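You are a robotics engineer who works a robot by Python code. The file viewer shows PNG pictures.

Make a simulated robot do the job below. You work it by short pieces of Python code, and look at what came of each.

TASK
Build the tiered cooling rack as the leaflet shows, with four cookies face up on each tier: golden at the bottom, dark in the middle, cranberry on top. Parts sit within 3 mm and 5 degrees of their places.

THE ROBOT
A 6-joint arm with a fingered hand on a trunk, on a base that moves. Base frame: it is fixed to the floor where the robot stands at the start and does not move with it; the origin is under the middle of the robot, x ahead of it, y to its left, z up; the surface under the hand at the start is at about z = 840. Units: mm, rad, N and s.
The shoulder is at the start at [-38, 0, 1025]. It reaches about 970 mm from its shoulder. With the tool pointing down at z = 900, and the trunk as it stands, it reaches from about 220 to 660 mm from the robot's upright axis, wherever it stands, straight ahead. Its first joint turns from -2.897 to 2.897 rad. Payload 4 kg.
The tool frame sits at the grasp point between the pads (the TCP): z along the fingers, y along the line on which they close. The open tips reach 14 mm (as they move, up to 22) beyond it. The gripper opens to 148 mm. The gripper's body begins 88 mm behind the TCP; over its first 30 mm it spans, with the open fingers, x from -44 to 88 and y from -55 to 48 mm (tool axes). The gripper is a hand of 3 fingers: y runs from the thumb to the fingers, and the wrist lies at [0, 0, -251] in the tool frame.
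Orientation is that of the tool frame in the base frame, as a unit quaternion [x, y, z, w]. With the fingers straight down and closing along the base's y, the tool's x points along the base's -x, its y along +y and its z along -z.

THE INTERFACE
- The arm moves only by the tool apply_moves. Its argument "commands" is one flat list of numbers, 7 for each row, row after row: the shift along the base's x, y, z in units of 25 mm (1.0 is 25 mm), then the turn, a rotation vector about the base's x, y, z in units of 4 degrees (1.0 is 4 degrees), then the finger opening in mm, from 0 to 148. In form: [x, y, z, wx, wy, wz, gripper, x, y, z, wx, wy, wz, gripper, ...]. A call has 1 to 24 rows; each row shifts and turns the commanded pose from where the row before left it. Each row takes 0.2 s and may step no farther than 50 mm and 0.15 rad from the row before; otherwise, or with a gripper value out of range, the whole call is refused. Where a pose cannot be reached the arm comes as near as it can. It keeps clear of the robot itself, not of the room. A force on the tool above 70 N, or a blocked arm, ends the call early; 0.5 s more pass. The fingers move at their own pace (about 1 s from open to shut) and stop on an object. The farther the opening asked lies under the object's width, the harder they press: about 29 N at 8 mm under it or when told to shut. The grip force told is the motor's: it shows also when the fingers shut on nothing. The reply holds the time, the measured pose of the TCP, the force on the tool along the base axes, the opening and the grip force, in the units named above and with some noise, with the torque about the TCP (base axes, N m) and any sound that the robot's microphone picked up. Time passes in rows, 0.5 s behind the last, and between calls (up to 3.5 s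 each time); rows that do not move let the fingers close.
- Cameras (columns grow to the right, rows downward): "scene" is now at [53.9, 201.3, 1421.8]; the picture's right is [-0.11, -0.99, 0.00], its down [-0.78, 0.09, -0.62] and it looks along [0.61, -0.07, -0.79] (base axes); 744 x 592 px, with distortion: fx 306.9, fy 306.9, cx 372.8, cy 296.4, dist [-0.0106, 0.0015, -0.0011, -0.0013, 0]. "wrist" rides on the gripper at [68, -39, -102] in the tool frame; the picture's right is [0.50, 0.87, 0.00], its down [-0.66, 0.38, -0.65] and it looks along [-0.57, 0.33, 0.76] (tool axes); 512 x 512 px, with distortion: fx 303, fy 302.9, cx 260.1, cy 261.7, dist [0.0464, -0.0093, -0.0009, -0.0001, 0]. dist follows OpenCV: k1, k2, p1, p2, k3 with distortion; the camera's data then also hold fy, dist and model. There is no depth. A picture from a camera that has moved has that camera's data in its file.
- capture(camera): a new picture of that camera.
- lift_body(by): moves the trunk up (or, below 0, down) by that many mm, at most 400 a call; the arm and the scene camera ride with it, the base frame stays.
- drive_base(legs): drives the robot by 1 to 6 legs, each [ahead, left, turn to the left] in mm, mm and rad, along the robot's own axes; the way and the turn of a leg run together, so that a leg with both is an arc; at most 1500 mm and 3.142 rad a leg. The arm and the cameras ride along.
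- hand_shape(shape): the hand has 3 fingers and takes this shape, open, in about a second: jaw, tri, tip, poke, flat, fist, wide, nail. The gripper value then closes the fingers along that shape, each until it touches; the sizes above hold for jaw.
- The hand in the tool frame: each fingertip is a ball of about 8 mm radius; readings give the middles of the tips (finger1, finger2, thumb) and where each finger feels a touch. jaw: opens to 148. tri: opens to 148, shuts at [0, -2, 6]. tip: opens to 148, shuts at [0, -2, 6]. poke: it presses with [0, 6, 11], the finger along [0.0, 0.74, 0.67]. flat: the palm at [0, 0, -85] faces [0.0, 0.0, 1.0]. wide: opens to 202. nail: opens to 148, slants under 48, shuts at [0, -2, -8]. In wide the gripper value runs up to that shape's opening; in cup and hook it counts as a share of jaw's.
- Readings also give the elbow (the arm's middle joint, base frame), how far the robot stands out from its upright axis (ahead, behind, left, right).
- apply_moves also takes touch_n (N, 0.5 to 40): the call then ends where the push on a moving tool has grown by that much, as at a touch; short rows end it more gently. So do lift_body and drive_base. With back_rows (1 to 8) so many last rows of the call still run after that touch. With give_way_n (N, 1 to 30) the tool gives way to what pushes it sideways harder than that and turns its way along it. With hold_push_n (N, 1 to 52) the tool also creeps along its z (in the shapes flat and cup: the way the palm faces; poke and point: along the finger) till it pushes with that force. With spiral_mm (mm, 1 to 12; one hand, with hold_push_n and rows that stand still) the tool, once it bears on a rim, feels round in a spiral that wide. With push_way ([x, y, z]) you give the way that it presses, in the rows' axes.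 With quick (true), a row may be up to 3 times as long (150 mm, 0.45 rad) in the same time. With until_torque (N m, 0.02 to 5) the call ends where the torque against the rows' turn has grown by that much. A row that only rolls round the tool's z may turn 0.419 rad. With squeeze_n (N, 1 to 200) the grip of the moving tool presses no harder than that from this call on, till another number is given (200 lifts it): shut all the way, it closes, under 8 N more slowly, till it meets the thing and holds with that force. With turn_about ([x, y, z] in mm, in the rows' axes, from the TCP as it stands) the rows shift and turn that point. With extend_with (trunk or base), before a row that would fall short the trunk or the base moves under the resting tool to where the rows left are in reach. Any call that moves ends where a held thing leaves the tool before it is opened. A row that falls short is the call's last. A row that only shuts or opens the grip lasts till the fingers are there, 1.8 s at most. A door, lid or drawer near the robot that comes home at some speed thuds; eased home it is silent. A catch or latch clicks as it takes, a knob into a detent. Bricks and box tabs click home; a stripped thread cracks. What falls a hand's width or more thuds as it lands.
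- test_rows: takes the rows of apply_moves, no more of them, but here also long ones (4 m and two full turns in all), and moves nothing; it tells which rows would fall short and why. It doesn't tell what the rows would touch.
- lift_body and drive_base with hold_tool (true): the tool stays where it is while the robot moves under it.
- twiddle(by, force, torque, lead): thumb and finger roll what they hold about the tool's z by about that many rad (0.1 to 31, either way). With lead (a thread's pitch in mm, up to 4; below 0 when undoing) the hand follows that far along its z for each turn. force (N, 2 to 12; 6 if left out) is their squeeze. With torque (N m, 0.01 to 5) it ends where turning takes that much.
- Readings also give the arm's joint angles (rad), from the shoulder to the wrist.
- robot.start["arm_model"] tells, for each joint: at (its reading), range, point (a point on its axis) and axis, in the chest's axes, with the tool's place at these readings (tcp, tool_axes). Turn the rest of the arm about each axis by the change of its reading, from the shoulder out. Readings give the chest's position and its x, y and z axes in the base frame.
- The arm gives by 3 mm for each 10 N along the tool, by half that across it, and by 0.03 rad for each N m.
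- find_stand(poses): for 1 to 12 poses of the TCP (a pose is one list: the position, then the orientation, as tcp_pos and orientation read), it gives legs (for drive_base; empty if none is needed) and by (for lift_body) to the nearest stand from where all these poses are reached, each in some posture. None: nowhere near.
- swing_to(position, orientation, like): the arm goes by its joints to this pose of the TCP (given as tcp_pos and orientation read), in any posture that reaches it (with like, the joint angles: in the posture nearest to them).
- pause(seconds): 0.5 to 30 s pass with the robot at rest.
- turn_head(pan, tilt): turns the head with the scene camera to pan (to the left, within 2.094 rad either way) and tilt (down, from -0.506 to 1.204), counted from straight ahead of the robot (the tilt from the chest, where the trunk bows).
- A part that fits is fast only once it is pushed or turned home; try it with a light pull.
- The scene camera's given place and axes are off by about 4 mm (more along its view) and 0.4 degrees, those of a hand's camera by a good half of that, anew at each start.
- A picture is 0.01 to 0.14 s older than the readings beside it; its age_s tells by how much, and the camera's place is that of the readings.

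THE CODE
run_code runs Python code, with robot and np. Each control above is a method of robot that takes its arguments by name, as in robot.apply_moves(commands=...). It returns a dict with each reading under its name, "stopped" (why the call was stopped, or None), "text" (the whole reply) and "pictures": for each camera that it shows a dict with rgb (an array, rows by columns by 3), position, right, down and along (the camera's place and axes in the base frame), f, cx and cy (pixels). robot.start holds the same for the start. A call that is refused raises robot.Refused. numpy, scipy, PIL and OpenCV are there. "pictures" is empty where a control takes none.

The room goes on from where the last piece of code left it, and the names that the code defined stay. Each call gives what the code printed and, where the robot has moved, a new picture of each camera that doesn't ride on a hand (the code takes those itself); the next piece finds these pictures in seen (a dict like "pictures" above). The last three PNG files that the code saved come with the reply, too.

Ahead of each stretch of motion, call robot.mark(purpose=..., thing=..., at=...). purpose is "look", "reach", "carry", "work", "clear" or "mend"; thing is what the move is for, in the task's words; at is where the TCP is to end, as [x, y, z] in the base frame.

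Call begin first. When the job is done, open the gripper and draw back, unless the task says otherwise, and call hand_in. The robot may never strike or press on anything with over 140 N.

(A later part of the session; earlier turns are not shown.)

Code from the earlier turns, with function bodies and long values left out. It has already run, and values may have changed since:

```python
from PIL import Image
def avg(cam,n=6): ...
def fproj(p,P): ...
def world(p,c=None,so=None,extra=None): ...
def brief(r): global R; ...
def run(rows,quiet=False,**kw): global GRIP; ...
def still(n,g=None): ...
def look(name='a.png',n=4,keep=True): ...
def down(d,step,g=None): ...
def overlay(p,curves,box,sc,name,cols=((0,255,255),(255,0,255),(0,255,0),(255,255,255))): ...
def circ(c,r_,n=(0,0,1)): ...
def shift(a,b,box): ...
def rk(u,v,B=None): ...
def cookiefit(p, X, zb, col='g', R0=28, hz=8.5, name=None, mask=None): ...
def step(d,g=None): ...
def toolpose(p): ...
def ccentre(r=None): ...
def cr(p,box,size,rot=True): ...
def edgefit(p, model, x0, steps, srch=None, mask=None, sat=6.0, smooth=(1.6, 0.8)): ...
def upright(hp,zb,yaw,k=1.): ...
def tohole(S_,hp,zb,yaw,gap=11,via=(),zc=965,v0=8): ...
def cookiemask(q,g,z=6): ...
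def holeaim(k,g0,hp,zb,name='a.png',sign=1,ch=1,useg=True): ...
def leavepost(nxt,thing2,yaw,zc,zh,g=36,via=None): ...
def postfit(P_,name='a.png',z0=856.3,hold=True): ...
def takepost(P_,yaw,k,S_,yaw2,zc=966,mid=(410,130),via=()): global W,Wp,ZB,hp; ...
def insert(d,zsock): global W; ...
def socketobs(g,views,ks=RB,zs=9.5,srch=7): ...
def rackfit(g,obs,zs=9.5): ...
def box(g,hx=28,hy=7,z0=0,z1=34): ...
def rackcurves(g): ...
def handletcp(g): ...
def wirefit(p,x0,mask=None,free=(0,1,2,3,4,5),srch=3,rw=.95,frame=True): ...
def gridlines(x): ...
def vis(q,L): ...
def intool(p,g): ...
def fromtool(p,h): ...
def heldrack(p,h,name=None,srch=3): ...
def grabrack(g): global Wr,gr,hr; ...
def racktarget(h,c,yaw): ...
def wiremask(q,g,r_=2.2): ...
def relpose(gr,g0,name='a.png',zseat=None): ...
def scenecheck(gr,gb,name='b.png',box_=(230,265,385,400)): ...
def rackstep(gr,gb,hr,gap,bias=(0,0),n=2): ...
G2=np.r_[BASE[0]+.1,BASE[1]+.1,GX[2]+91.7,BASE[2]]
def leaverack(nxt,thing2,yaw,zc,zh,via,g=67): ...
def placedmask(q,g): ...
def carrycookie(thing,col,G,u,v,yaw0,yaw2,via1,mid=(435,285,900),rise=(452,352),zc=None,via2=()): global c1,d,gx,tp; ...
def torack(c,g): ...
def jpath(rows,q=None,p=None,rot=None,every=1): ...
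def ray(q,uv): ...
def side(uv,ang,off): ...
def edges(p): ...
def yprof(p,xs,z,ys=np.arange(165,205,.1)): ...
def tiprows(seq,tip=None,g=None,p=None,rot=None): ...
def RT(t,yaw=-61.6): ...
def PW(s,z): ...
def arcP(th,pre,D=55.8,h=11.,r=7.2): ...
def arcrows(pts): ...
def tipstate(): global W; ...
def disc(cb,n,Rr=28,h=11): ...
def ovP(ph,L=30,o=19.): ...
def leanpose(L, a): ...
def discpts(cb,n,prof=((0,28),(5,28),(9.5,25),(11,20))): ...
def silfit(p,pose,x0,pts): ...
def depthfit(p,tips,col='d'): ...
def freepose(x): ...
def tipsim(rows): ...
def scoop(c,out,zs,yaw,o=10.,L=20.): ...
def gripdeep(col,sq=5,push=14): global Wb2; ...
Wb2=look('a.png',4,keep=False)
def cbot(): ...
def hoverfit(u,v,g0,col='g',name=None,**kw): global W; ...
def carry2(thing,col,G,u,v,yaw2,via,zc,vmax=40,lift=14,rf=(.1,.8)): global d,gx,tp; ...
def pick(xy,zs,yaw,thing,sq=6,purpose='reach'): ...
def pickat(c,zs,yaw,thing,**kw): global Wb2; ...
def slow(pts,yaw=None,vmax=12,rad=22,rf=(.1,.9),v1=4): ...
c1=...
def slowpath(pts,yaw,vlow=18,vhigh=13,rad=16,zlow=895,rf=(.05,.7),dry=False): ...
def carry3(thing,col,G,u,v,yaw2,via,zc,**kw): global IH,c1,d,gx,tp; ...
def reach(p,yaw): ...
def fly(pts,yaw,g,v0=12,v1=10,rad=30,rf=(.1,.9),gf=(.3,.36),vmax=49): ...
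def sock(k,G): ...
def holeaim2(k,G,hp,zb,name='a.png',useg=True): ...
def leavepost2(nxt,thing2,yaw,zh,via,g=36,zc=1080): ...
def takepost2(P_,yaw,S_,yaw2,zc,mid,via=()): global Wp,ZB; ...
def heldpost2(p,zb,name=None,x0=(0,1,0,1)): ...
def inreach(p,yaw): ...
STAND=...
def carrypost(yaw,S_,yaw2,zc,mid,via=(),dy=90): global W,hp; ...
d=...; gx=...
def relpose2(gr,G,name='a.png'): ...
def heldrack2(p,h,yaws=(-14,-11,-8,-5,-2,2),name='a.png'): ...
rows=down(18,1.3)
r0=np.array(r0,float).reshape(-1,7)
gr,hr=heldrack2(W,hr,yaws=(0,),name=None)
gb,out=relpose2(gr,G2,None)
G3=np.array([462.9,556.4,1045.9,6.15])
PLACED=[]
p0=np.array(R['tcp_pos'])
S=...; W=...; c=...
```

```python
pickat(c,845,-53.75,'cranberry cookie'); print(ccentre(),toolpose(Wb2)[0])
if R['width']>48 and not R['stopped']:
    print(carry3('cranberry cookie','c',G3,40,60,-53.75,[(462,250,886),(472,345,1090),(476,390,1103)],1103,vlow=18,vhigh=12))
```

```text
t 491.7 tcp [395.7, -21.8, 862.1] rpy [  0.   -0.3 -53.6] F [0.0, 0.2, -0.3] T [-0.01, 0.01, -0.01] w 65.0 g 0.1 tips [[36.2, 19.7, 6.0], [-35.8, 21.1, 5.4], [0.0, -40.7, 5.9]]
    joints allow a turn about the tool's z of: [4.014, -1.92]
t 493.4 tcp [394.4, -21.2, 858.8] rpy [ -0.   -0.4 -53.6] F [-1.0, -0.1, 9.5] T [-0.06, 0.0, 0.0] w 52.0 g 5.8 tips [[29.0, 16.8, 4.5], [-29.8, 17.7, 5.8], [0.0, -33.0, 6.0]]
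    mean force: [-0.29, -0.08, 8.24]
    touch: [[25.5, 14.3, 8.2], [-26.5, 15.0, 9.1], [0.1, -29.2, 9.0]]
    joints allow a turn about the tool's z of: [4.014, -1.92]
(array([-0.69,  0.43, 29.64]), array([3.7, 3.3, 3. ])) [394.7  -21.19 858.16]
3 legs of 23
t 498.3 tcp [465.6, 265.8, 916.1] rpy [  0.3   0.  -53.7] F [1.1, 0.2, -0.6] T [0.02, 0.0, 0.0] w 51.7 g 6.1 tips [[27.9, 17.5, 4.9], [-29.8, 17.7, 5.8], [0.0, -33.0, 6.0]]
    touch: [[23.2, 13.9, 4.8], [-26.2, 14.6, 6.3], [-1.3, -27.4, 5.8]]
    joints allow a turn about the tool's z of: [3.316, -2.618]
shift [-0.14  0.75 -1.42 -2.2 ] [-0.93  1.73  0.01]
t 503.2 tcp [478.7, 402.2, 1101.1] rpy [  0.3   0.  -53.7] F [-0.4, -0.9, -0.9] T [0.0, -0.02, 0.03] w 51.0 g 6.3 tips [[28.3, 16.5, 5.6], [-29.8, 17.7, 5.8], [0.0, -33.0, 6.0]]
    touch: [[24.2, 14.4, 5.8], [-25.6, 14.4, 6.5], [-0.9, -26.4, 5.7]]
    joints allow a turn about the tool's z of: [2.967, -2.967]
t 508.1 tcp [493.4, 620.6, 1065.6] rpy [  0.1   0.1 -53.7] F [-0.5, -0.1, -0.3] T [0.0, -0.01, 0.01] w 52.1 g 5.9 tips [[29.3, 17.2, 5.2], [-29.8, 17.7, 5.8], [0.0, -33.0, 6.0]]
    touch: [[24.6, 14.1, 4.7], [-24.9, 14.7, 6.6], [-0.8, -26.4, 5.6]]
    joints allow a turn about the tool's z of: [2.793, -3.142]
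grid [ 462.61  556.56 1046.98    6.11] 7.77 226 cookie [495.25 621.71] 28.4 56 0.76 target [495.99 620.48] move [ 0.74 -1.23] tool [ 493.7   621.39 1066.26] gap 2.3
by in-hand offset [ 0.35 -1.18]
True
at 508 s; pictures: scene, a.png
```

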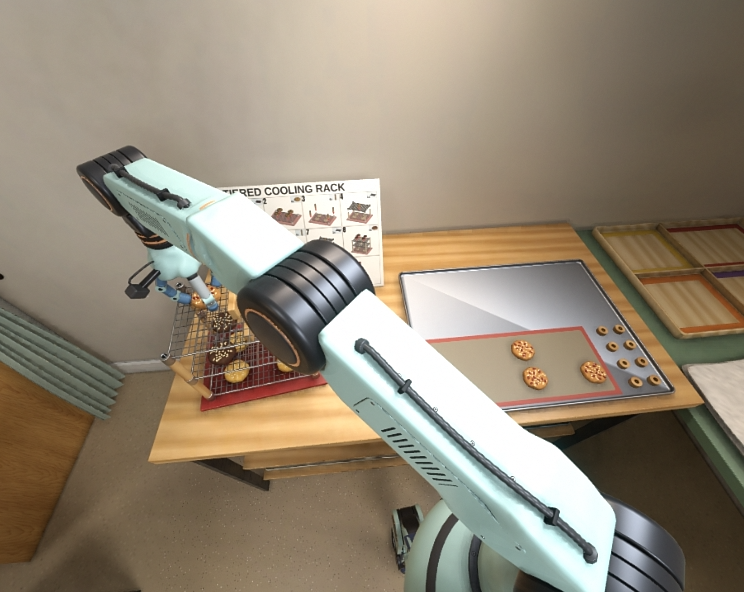

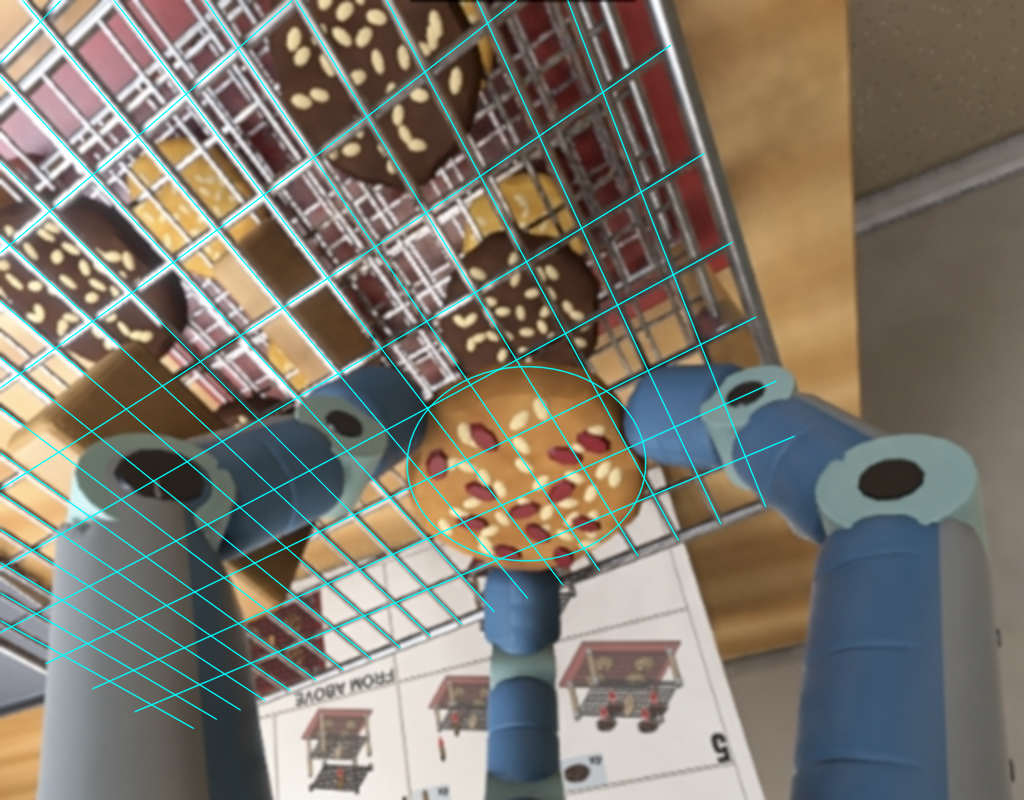

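```python
def setdown2(d,thing,u,v,G,col):
    p0=np.array(R['tcp_pos']); gap=toolpose(W)[0][2]-cbot()-gx[2]-1
    robot.mark(purpose='carry',thing=thing,at=[p0[0]+d[0],p0[1]+d[1],p0[2]-gap])
    run(np.vstack([step((d[0],d[1],-max(gap-2.5,0))),down(6,1.2)]),touch_n=2)
    d1,g1,tp=hoverfit(u,v,G,col); d2_=rk(u,v,g1[[0,1,3]])-tp[:2]-(toolpose(W)[1]@IH)[:2]; print('by in-hand offset',d2_); return (d1+d2_)/2
def nextcookie(P_,yaw,zc,via):
    global W,c
    p0=np.array(R['tcp_pos']); robot.mark(purpose='clear',thing='cranberry cookie',at=[p0[0],p0[1],zc])
    run(still(1,66))
    robot.mark(purpose='reach',thing='cranberry cookie',at=[P_[0],P_[1],893])
    if fly([(p0[0],p0[1],zc-14)]+via+[(P_[0],P_[1]+8,930),(P_[0],P_[1],893)],yaw,66,v0=10,v1=8,rad=14,rf=(.15,.9)):
        W=look('a.png'); c,rr,npt,e=cookiefit(world(W),P_,845,'c',hz=10.8,name='b.png'); print(c,rr,npt,e,toolpose(W)[0]); return True
e_=setdown2(d,'cranberry cookie',40,60,G3,'c'); print(e_)
if np.linalg.norm(e_)<1.6:
    PLACED.append((40,60))
    nextcookie((394,-97),-53.75,1114,[(488,605,1112),(450,350,1110)])
```

```text
t 509.5 tcp [495.4, 619.7, 1064.9] rpy [  0.3   0.  -53.7] F [0.5, -0.5, -0.1] T [-0.03, 0.01, 0.02] w 52.1 g 5.7 tips [[29.3, 17.2, 5.2], [-29.8, 17.7, 5.8], [0.0, -33.0, 6.0]]
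    touch: [[24.3, 13.9, 5.6], [-25.2, 13.4, 5.7], [-1.0, -26.6, 6.0]]
    joints allow a turn about the tool's z of: [2.793, -3.142]
    stopped in row 5: the force on the tool changed by as much as was asked; the commanded pose now lies on the row's line, as far along as the tool got
grid [ 462.39  555.69 1045.64    6.09] 7.73 222 cookie [496.64 619.56] 28.5 56 0.94 target [495.79 619.6 ] move [-0.85  0.03] tool [ 494.98  619.12 1063.12] gap 0.5
by in-hand offset [-1.13  0.21]
[-0.99  0.12]
t 510.5 tcp [495.4, 619.8, 1065.0] rpy [  0.3   0.  -53.7] F [-0.5, 0.7, 1.7] T [0.0, 0.02, 0.0] w 66.2 g 0.0 tips [[35.0, 20.7, 5.7], [-35.8, 21.2, 6.0], [0.7, -41.2, 6.0]]
    mean force: [-0.08, 0.17, 0.06]
    touch: [[36.2, 17.2, 15.1], -, -]
    joints allow a turn about the tool's z of: [2.793, -3.142]
20 rows
t 515.0 tcp [393.4, -97.8, 890.8] rpy [  0.1   0.2 -53.6] F [0.0, 0.0, 0.5] T [0.0, -0.04, 0.0] w 65.8 g 0.1 tips [[35.0, 20.7, 5.7], [-34.9, 21.1, 6.0], [0.7, -41.2, 6.0]]
    joints allow a turn about the tool's z of: [4.189, -1.745]
[394.27 -95.04] 27.8 83 0.32 [392.27 -97.94 890.79]
at 515 s; pictures: scene, a.png, b.png
```

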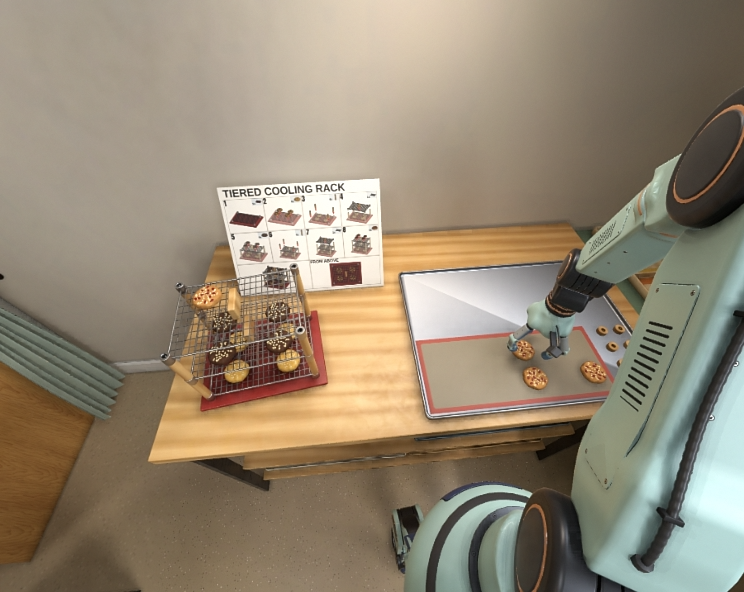

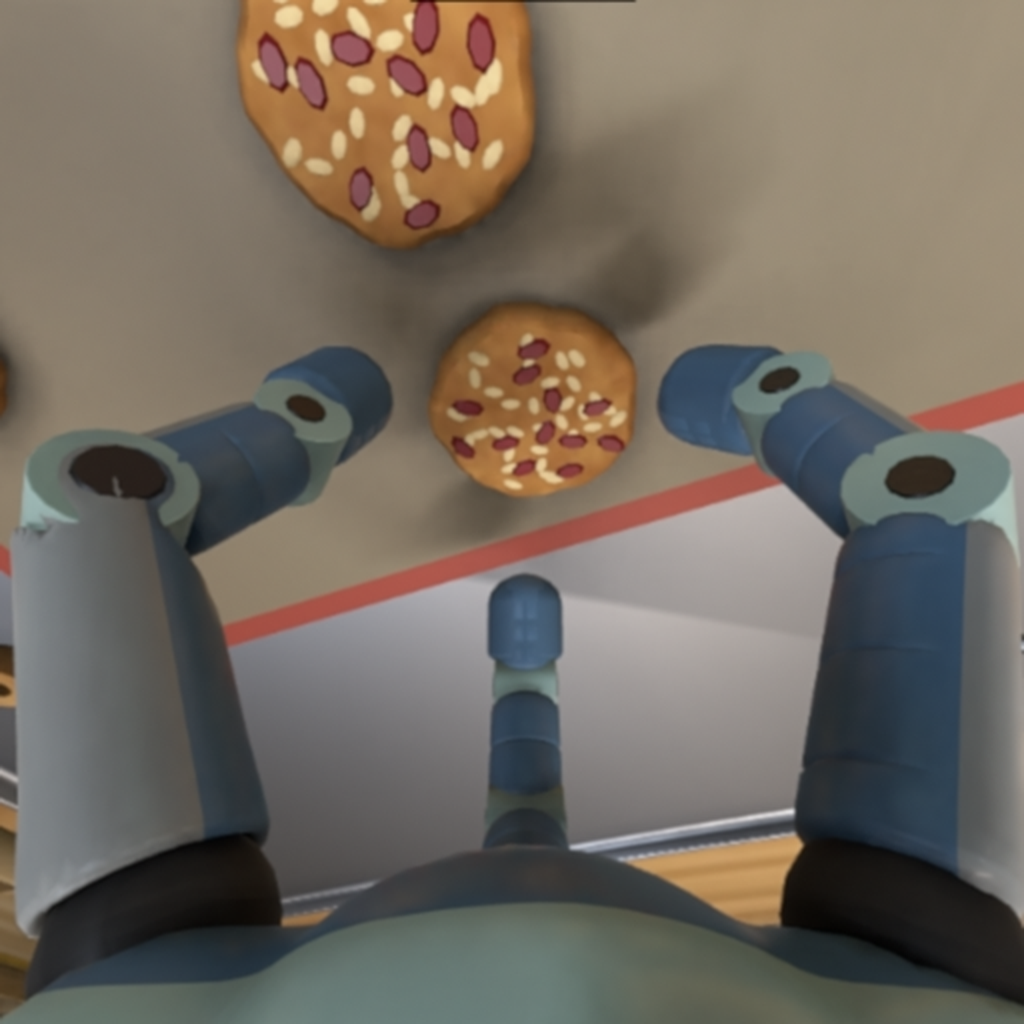

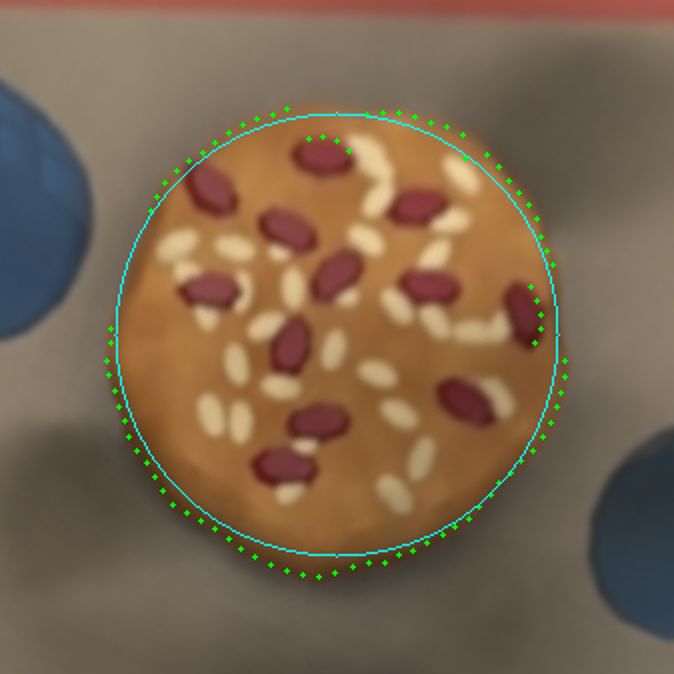

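```python
_sp=slowpath
def slowpath(*a,**k):
    L=_sp(*a,**k); L[0][:4,2]+=2.2/25/4; return L
pickat(c,845,-53.75,'cranberry cookie'); print(ccentre(),toolpose(Wb2)[0])
if R['width']>48 and not R['stopped']:
    print(carry3('cranberry cookie','c',G3,-40,60,-53.75,[(455,245,886),(452,338,1090),(448,385,1103)],1103,vlow=18,vhigh=12))
```

```text
t 516.2 tcp [394.7, -95.5, 861.5] rpy [  0.1   0.2 -53.6] F [0.1, 0.7, -0.3] T [-0.01, -0.03, 0.01] w 65.8 g 0.0 tips [[35.0, 20.7, 5.7], [-34.9, 21.1, 6.0], [0.7, -41.2, 6.0]]
    joints allow a turn about the tool's z of: [4.189, -1.745]
t 517.8 tcp [395.0, -94.0, 858.1] rpy [ -0.1  -0.1 -53.7] F [-1.4, -0.7, 6.9] T [-0.1, 0.03, 0.0] w 53.2 g 5.9 tips [[28.0, 17.1, 5.0], [-29.4, 16.0, 5.2], [-0.3, -33.5, 6.0]]
    mean force: [-0.88, 0.18, 7.86]
    touch: [[25.5, 14.7, 7.1], [-25.4, 15.5, 8.4], [-0.1, -31.0, 8.3]]
    joints allow a turn about the tool's z of: [4.189, -1.745]
(array([-0.2 , -0.92, 30.08]), array([2.1, 3.2, 2.3])) [394.95 -94.38 859.83]
3 legs of 24
t 523.0 tcp [455.4, 249.0, 894.4] rpy [ -0.2   0.1 -53.6] F [-0.6, 0.6, -1.9] T [0.03, 0.01, 0.01] w 52.1 g 6.1 tips [[28.0, 17.1, 5.0], [-28.9, 16.0, 6.4], [-0.3, -33.5, 6.0]]
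    touch: [[24.0, 14.1, 6.2], [-23.1, 13.5, 5.3], [-1.2, -27.7, 6.6]]
    joints allow a turn about the tool's z of: [3.316, -2.618]
shift [-0.47 -0.6  -1.07 -1.4 ] [-0.09  0.58 -0.  ]
t 528.2 tcp [448.7, 382.3, 1102.8] rpy [ -0.2   0.1 -53.6] F [0.5, -0.6, -0.3] T [0.03, -0.03, -0.02] w 52.1 g 6.4 tips [[28.0, 17.1, 5.0], [-28.9, 16.0, 6.4], [-0.3, -33.5, 6.0]]
    touch: [[24.3, 13.8, 6.2], [-24.0, 13.1, 6.0], [-0.6, -27.8, 5.4]]
    joints allow a turn about the tool's z of: [2.967, -2.967]
t 533.3 tcp [414.5, 611.5, 1070.4] rpy [ -0.1   0.2 -53.7] F [-0.6, 0.0, -0.9] T [0.0, -0.02, -0.03] w 51.5 g 6.3 tips [[29.4, 17.1, 5.8], [-29.4, 16.9, 4.8], [-0.3, -33.5, 6.0]]
    touch: [[23.6, 14.2, 6.5], [-23.8, 13.5, 6.4], [-0.5, -27.5, 6.0]]
    joints allow a turn about the tool's z of: [2.618, -3.316]
grid [ 463.82  556.2  1045.76    6.02] 4.39 147 cookie [414.97 612.1 ] 28.8 56 0.72 target [417.75 611.68] move [ 2.78 -0.42] tool [ 415.05  612.18 1070.32] gap 7.7
by in-hand offset [ 2.18 -0.78]
True
at 533 s; pictures: scene, a.png
```

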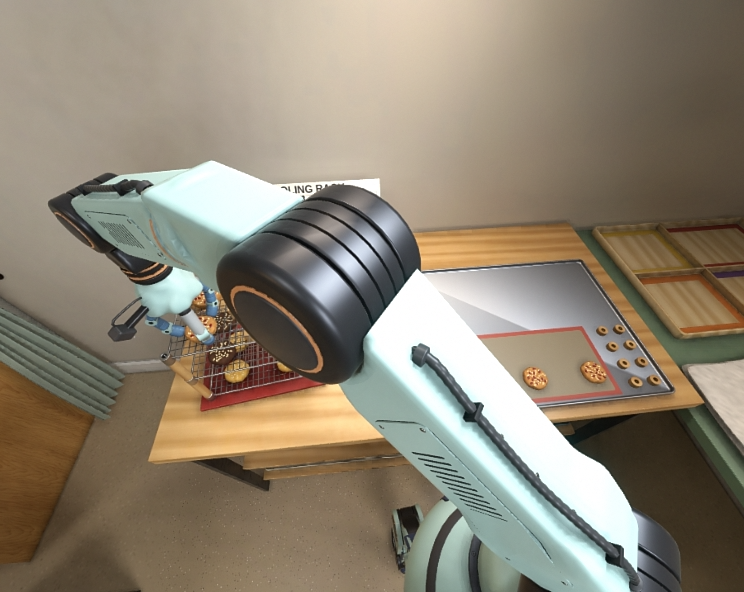

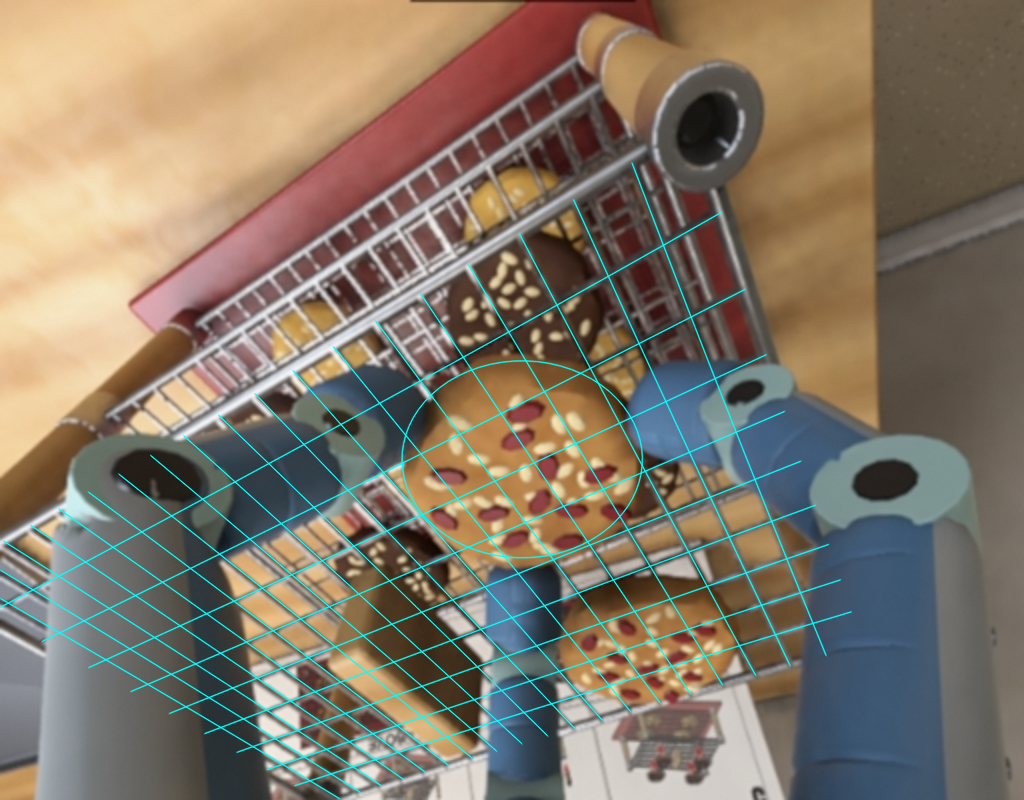

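```python
def ringcheck(k,gx):
    q=world(W); S_=sock(k,gx); mdl=lambda x:[circ((x[0],x[1],S_[2]),9.2),circ((x[0],x[1],S_[2]),5.3)]
    x,s2,n2=edgefit(q,mdl,S_[:2],[.5,.5],srch=2,smooth=(1.5,.8)); uv=fproj(q,S_)[0].astype(int)
    overlay(q,mdl(x)+mdl(S_),(uv[0]-50,max(uv[1]-50,0),uv[0]+50,uv[1]+50),7,'b.png',cols=((0,255,255),(0,255,255),(255,0,255),(255,0,255))); return x-S_[:2],s2
print(ringcheck('b4',gx),d)
```

```text
(array([-0.31, -0.  ]), np.float64(1.4762165068730042)) [ 2.48 -0.6 ]
at 533 s; pictures: b.png
```

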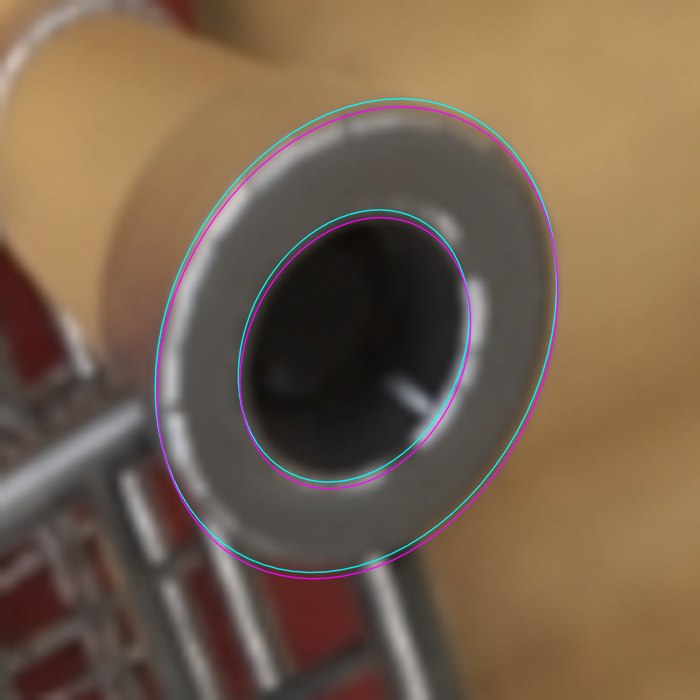

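```python
e_=setdown2(d*.92,'cranberry cookie',-40,60,G3,'c'); print(e_)
if np.linalg.norm(e_)<1.7:
    PLACED.append((-40,60))
    nextcookie((318,-92),6.25,1122,[(415,590,1112),(410,340,1110)])
```

```text
t 534.7 tcp [416.8, 612.2, 1063.7] rpy [ -0.1   0.2 -53.7] F [1.0, -0.1, 0.4] T [0.03, -0.04, 0.02] w 52.1 g 5.6 tips [[29.4, 17.1, 5.8], [-29.4, 16.0, 5.3], [-0.3, -33.5, 6.0]]
    touch: [[24.7, 14.3, 7.5], [-23.8, 13.8, 5.8], [-0.9, -27.8, 5.9]]
    joints allow a turn about the tool's z of: [2.618, -3.142]
    stopped in row 4: the force on the tool changed by as much as was asked; the commanded pose now lies on the row's line, as far along as the tool got
grid [ 463.77  557.2  1045.98    6.25] 4.97 141 cookie [418.34 610.34] 30.5 56 1.26 target [417.47 612.48] move [-0.87  2.14] tool [ 418.01  612.74 1063.05] gap 0.1
by in-hand offset [-1.06 -0.53]
[-0.96  0.8 ]
t 535.8 tcp [416.8, 612.2, 1063.7] rpy [ -0.1   0.2 -53.7] F [0.0, 0.4, 0.9] T [0.04, -0.02, 0.02] w 66.6 g 0.1 tips [[35.5, 20.6, 5.7], [-35.1, 20.0, 6.2], [1.0, -40.8, 5.7]]
    mean force: [0.18, -0.27, 0.7]
    joints allow a turn about the tool's z of: [2.618, -3.142]
20 rows
t 540.3 tcp [318.2, -92.4, 893.3] rpy [ 0.1 -0.1  6.2] F [-0.4, -0.4, 0.4] T [0.01, -0.04, 0.0] w 66.1 g 0.1 tips [[35.5, 20.6, 5.7], [-35.1, 20.0, 6.2], [1.0, -40.8, 5.7]]
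    joints allow a turn about the tool's z of: [5.411, -0.524]
[318.54 -91.68] 27.6 89 0.35 [319.98 -92.06 893.22]
at 540 s; pictures: scene, a.png, b.png
```

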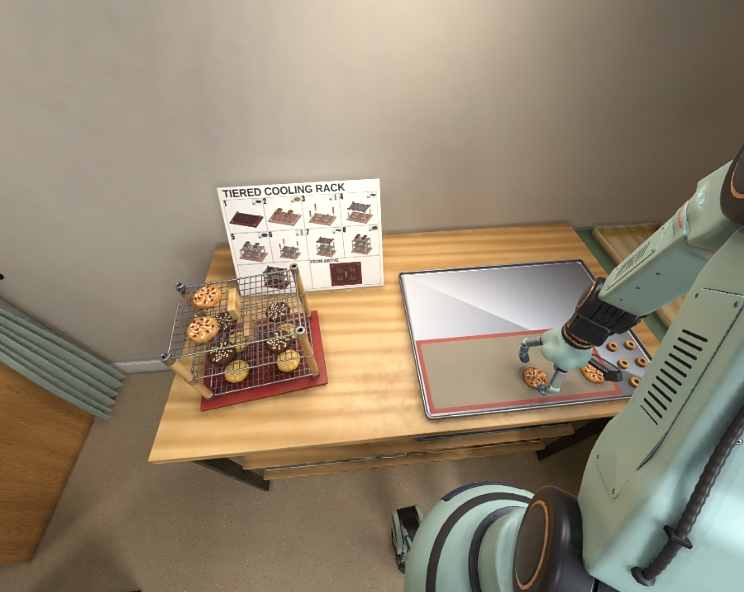

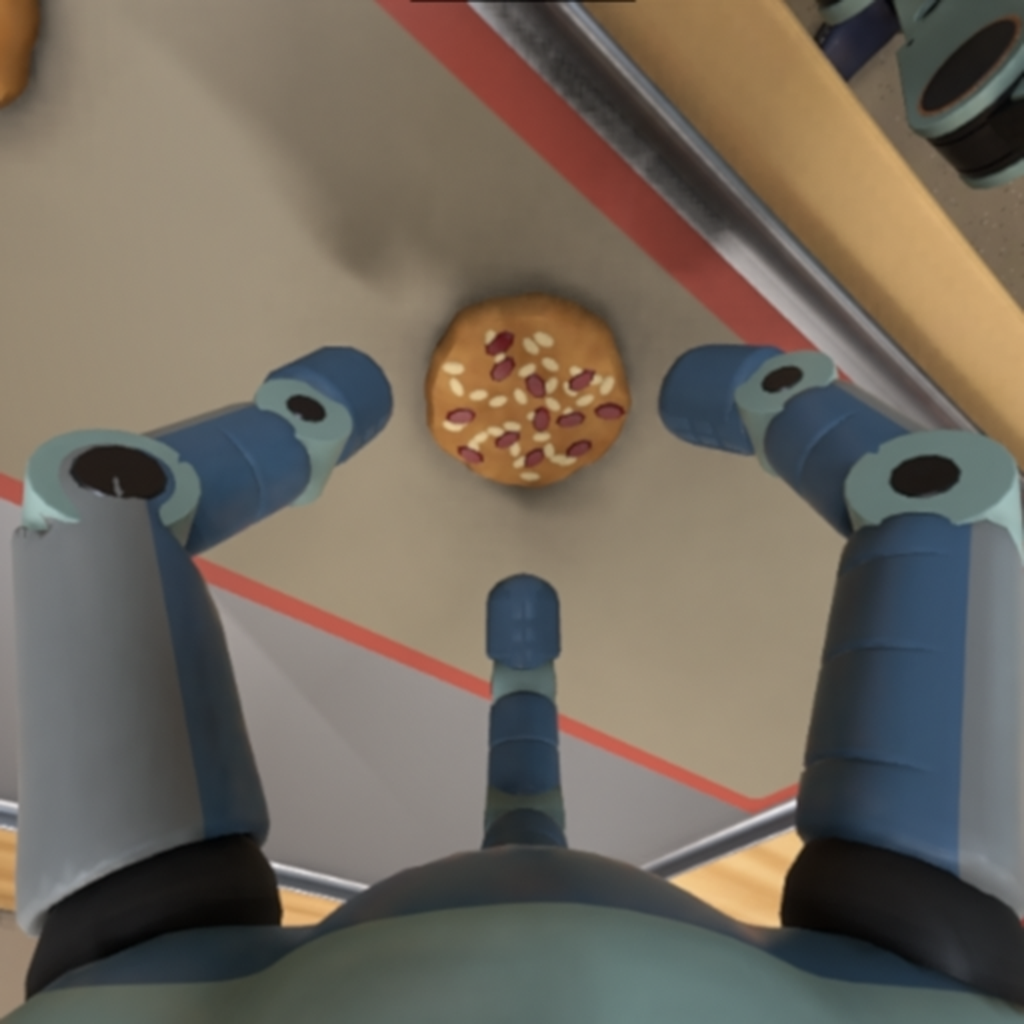

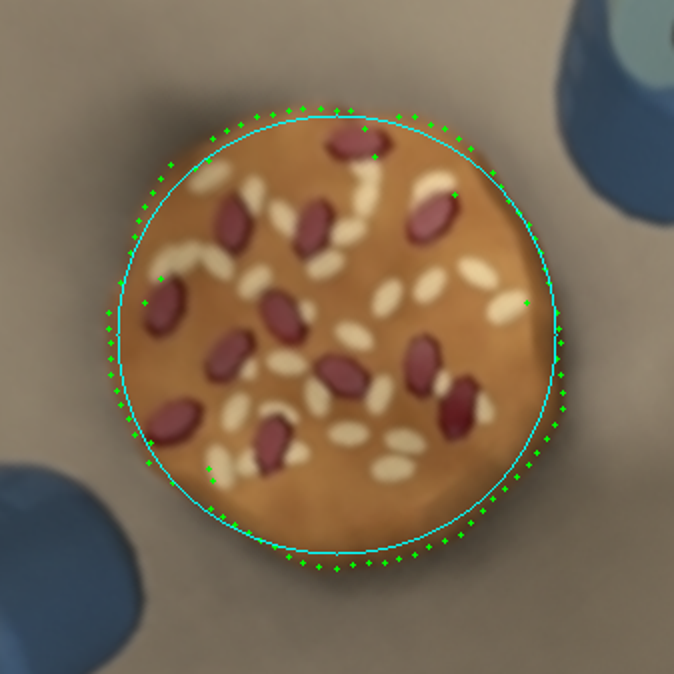

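```python
print(c)
pickat(c,845,6.25,'cranberry cookie')
print(R['width'],R['stopped'])
if R['width']>48 and not R['stopped']:
    carry3('cranberry cookie','c',G3,40,-60,6.25,[(470,245,886),(490,345,1075),(495,385,1086)],1086,vlow=18,vhigh=12)
    print(R['width'],R['stopped'],R['tcp_pos'],d)
```

```text
[318.54 -91.68]
t 541.6 tcp [318.1, -91.0, 859.7] rpy [ 0.1 -0.1  6.2] F [-0.2, 0.0, 0.2] T [0.02, 0.04, 0.04] w 66.1 g 0.0 tips [[35.5, 20.6, 5.7], [-35.1, 20.0, 6.2], [1.0, -40.8, 5.7]]
    joints allow a turn about the tool's z of: [5.411, -0.524]
t 543.2 tcp [318.2, -90.9, 859.4] rpy [ 0.2 -0.2  6.1] F [0.8, 0.1, 8.9] T [0.05, 0.11, 0.04] w 49.7 g 6.1 tips [[31.1, 17.8, 5.8], [-29.2, 17.8, 5.9], [0.3, -30.2, 6.2]]
    mean force: [-0.46, 1.03, 8.78]
    touch: [[28.1, 16.3, 11.5], [-26.7, 15.6, 9.0], [0.9, -25.8, 8.3]]
    joints allow a turn about the tool's z of: [5.411, -0.524]
49.7 None
3 legs of 21
t 547.7 tcp [435.3, 170.0, 885.4] rpy [-0.1  0.   6.2] F [-1.1, -0.1, -0.7] T [-0.05, 0.01, 0.03] w 49.7 g 6.3 tips [[31.1, 17.8, 5.8], [-30.0, 16.8, 6.3], [0.3, -30.2, 6.2]]
    touch: [[25.4, 15.7, 5.7], [-25.1, 15.1, 6.4], [0.6, -23.5, 6.3]]
    joints allow a turn about the tool's z of: [4.538, -1.396]
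shift [-0.7  -0.09 -0.31  0.62] [ 0.06  3.92 -0.01]
t 552.3 tcp [484.1, 319.4, 1029.5] rpy [-0.6  0.4  6.1] F [-0.1, 0.6, -0.9] T [0.04, 0.0, -0.01] w 49.9 g 5.4 tips [[31.1, 17.8, 5.8], [-30.0, 16.8, 6.3], [0.3, -30.2, 6.2]]
    touch: [[25.8, 16.0, 6.2], [-25.0, 15.0, 6.3], [1.5, -24.1, 5.0]]
    joints allow a turn about the tool's z of: [4.189, -1.745]
t 556.8 tcp [508.6, 495.8, 1067.0] rpy [-0.6  0.4  6.1] F [0.5, 0.5, -0.1] T [-0.03, 0.02, 0.01] w 49.2 g 6.0 tips [[31.1, 17.8, 5.8], [-29.0, 17.7, 6.5], [0.3, -30.2, 6.2]]
    touch: [[25.5, 16.2, 5.6], [-25.4, 14.9, 5.5], [-0.1, -24.8, 5.6]]
    joints allow a turn about the tool's z of: [4.014, -1.92]
grid [ 462.66  556.19 1045.32    6.21] 6.49 220 cookie [507.3 492.2] 27.6 54 2.55 target [508.92 500.87] move [1.62 8.67] tool [ 509.59  495.19 1066.68] gap 3.9
by in-hand offset [-0.2   1.78]
49.2 None [508.6, 495.8, 1067.0] [0.71 5.23]
at 557 s; pictures: scene, a.png
```

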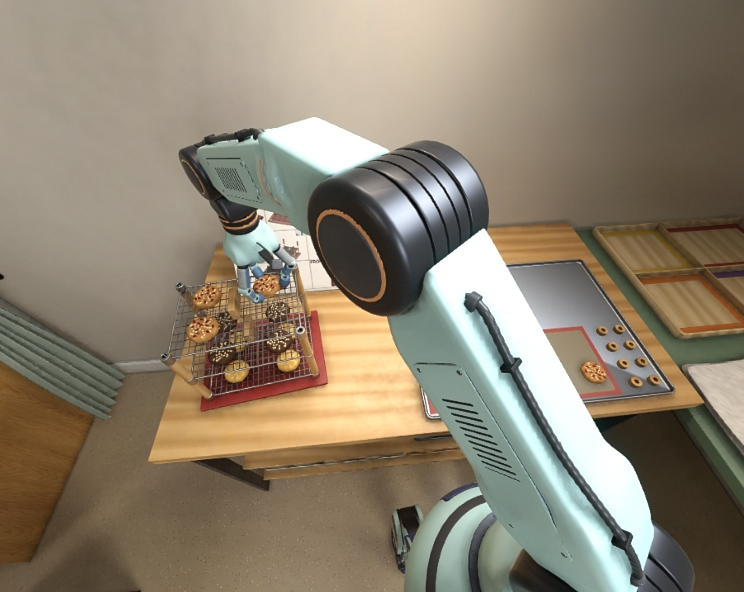

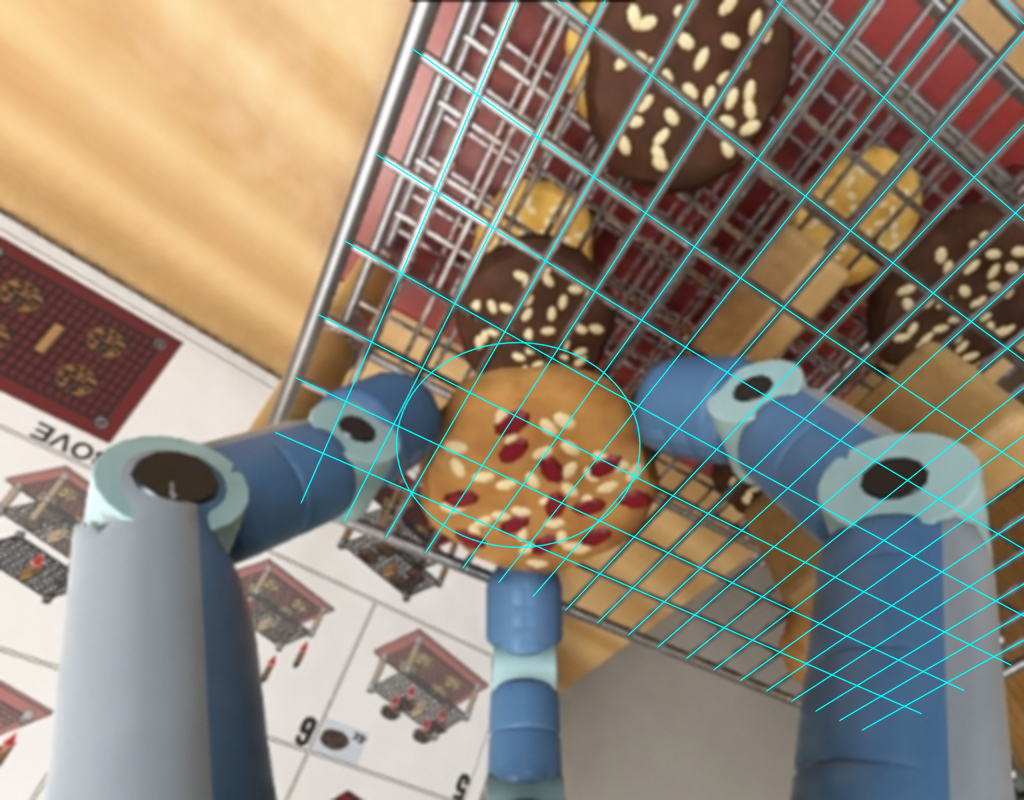

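```python
print(IH)
from PIL import Image
Image.fromarray(np.clip(W['rgb'],0,255).astype(np.uint8)).resize((1024,1024),Image.LANCZOS).save('a.png')
```

```text
[ 0.06  3.92 -0.01]
at 557 s; pictures: a.png
```

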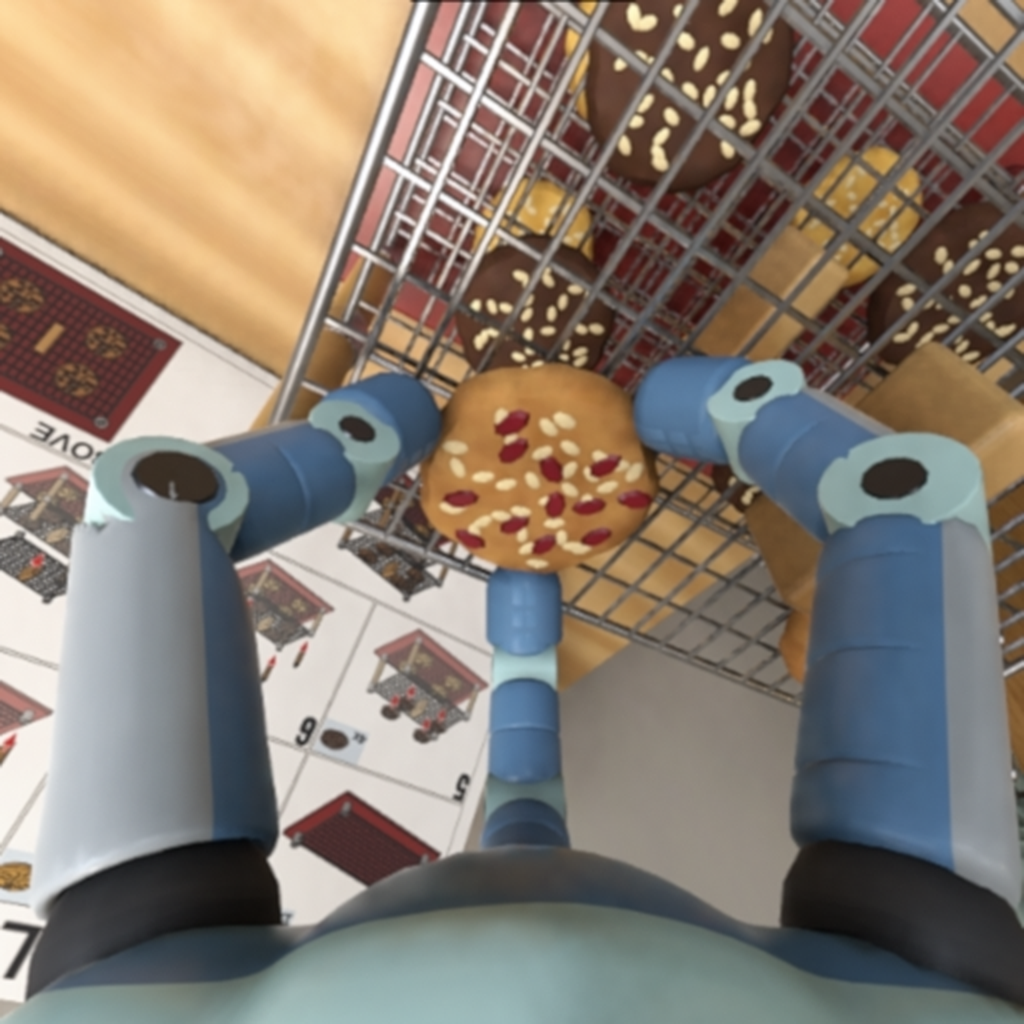

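```python
print('shift',shift(c1,W,(222,190,310,272)))
q=world(W); tp,M=toolpose(W); zb=tp[2]-cbot(); cc=tp+M@IH
c2,rr,npt,e=cookiefit(q,cc,zb,hz=10.8,col='c',name='b.png'); print(cc,c2,rr,npt,e, rk(40,-60,gx[[0,1,3]]))
overlay(q,[circ((cc[0],cc[1],zb+5),28),circ((cc[0],cc[1],zb+10),26)],(150,130,380,330),4,'a.png',cols=((0,255,255),))
```

```text
shift [ 0.36  0.19  0.2  -0.82]
[ 509.11  499.09 1066.66] [509.72 500.54] 29.4 55 0.73 [508.92 500.87]
at 557 s; pictures: b.png, a.png
```

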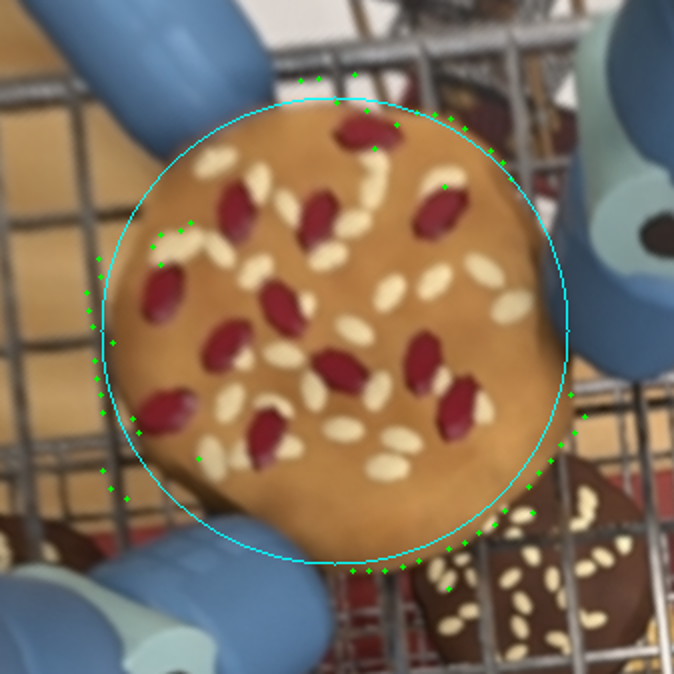

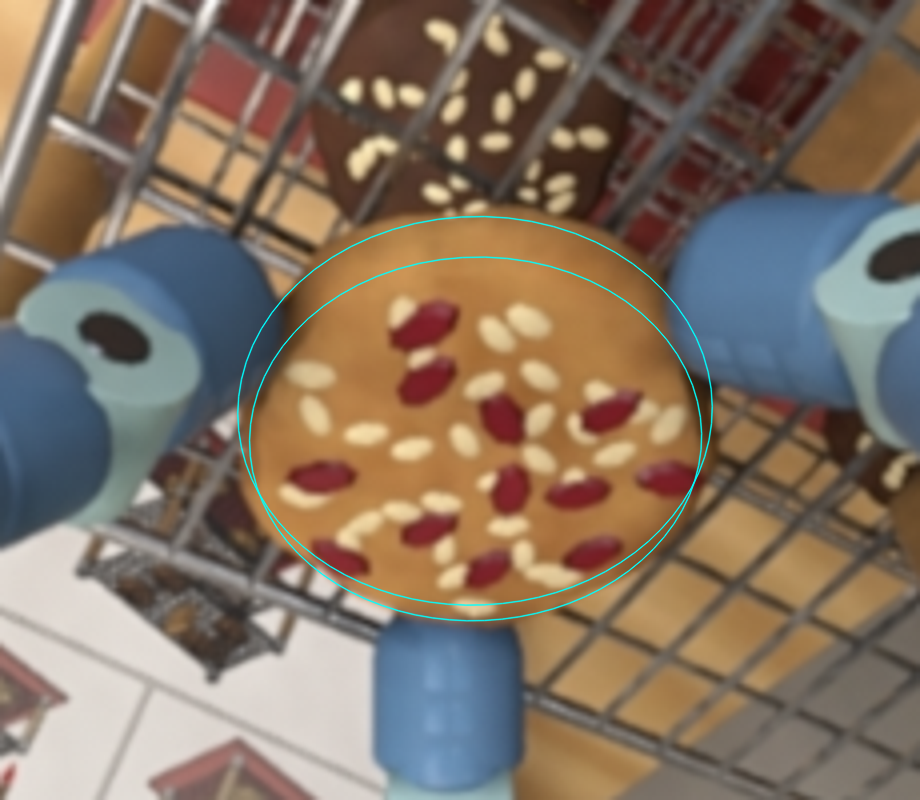

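```python
d=np.array([-0.3,1.4])
e_=setdown2(d,'cranberry cookie',40,-60,G3,'c'); print(e_)
q=world(W); tp,M=toolpose(W); zb=tp[2]-cbot(); cc=tp+M@IH
print('shift',shift(c1,W,(222,190,310,272)))
c2,rr,npt,e=cookiefit(q,cc,zb,hz=10.8,col='c',name='b.png'); print(cc,c2,rr,npt,e)
```

```text
t 558.4 tcp [510.3, 496.5, 1064.3] rpy [-0.4  0.3  6.1] F [-0.1, 0.2, 0.1] T [0.0, 0.0, 0.02] w 49.2 g 5.9 tips [[31.1, 17.8, 5.8], [-29.0, 17.7, 6.5], [0.3, -30.2, 6.2]]
    touch: [[24.3, 16.0, 5.9], [-26.6, 15.4, 7.9], [0.9, -23.6, 5.8]]
    joints allow a turn about the tool's z of: [4.014, -1.92]
    stopped in row 5: the force on the tool changed by as much as was asked; the commanded pose now lies on the row's line, as far along as the tool got
grid [ 463.24  556.78 1045.36    6.02] 6.23 215 cookie [510.1  502.54] 29.4 55 0.89 target [509.32 501.3 ] move [-0.79 -1.24] tool [ 510.36  496.96 1063.66] gap 0.8
by in-hand offset [-0.57  0.45]
[-0.68 -0.39]
shift [ 0.48  0.08  0.02 -0.52]
[ 509.88  500.86 1063.64] [510.27 502.58] 29.5 55 0.85
at 558 s; pictures: scene, b.png
```

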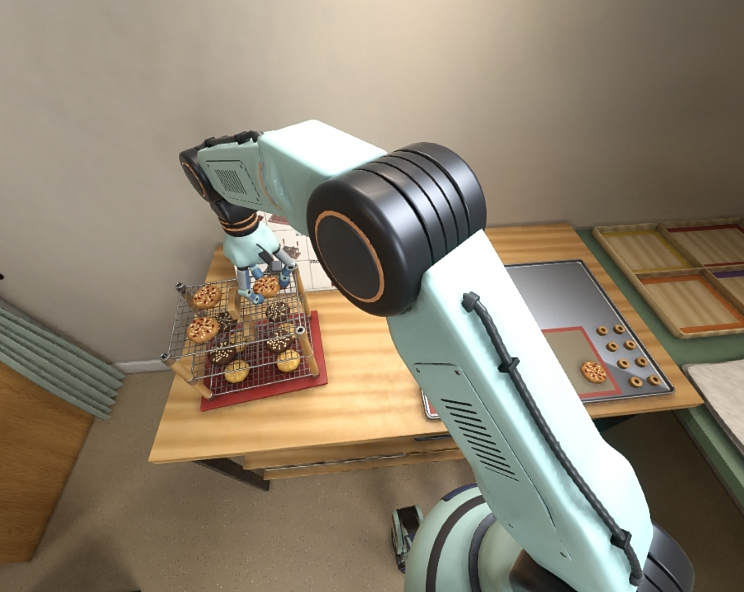

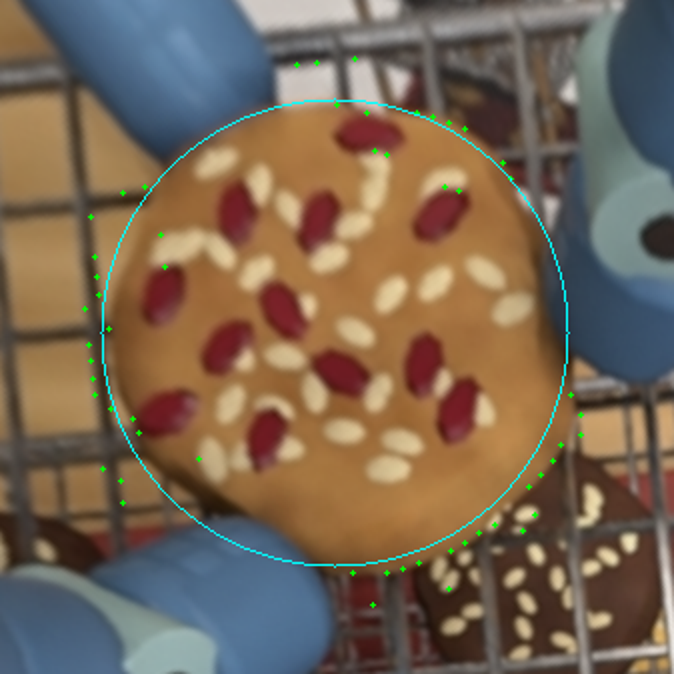

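```python
PLACED.append((40,-60))
nextcookie((315,-239),6.25,1110,[(495,465,1102),(455,335,1098)])
print(R['stopped'])
```

```text
t 559.7 tcp [510.3, 496.5, 1064.3] rpy [-0.6  0.3  6.1] F [-0.1, -0.4, 0.4] T [0.01, -0.01, 0.0] w 69.0 g 0.1 tips [[35.7, 20.4, 5.3], [-40.4, 23.7, 6.0], [0.0, -41.5, 5.0]]
    mean force: [-0.1, -0.2, 0.75]
    touch: [-, [-39.6, 24.2, 15.6], -]
    joints allow a turn about the tool's z of: [4.014, -1.92]
21 rows
t 564.4 tcp [312.4, -237.8, 891.8] rpy [0.1 0.3 6.2] F [-0.6, 0.5, 0.4] T [0.0, 0.0, -0.02] w 66.4 g 0.2 tips [[35.7, 20.4, 5.3], [-35.2, 20.7, 5.9], [0.0, -41.5, 5.0]]
    joints allow a turn about the tool's z of: [5.585, -0.349]
[ 314.14 -240.88] 27.6 82 0.48 [ 312.81 -238.77  891.45]
None
at 564 s; pictures: scene, a.png, b.png
```

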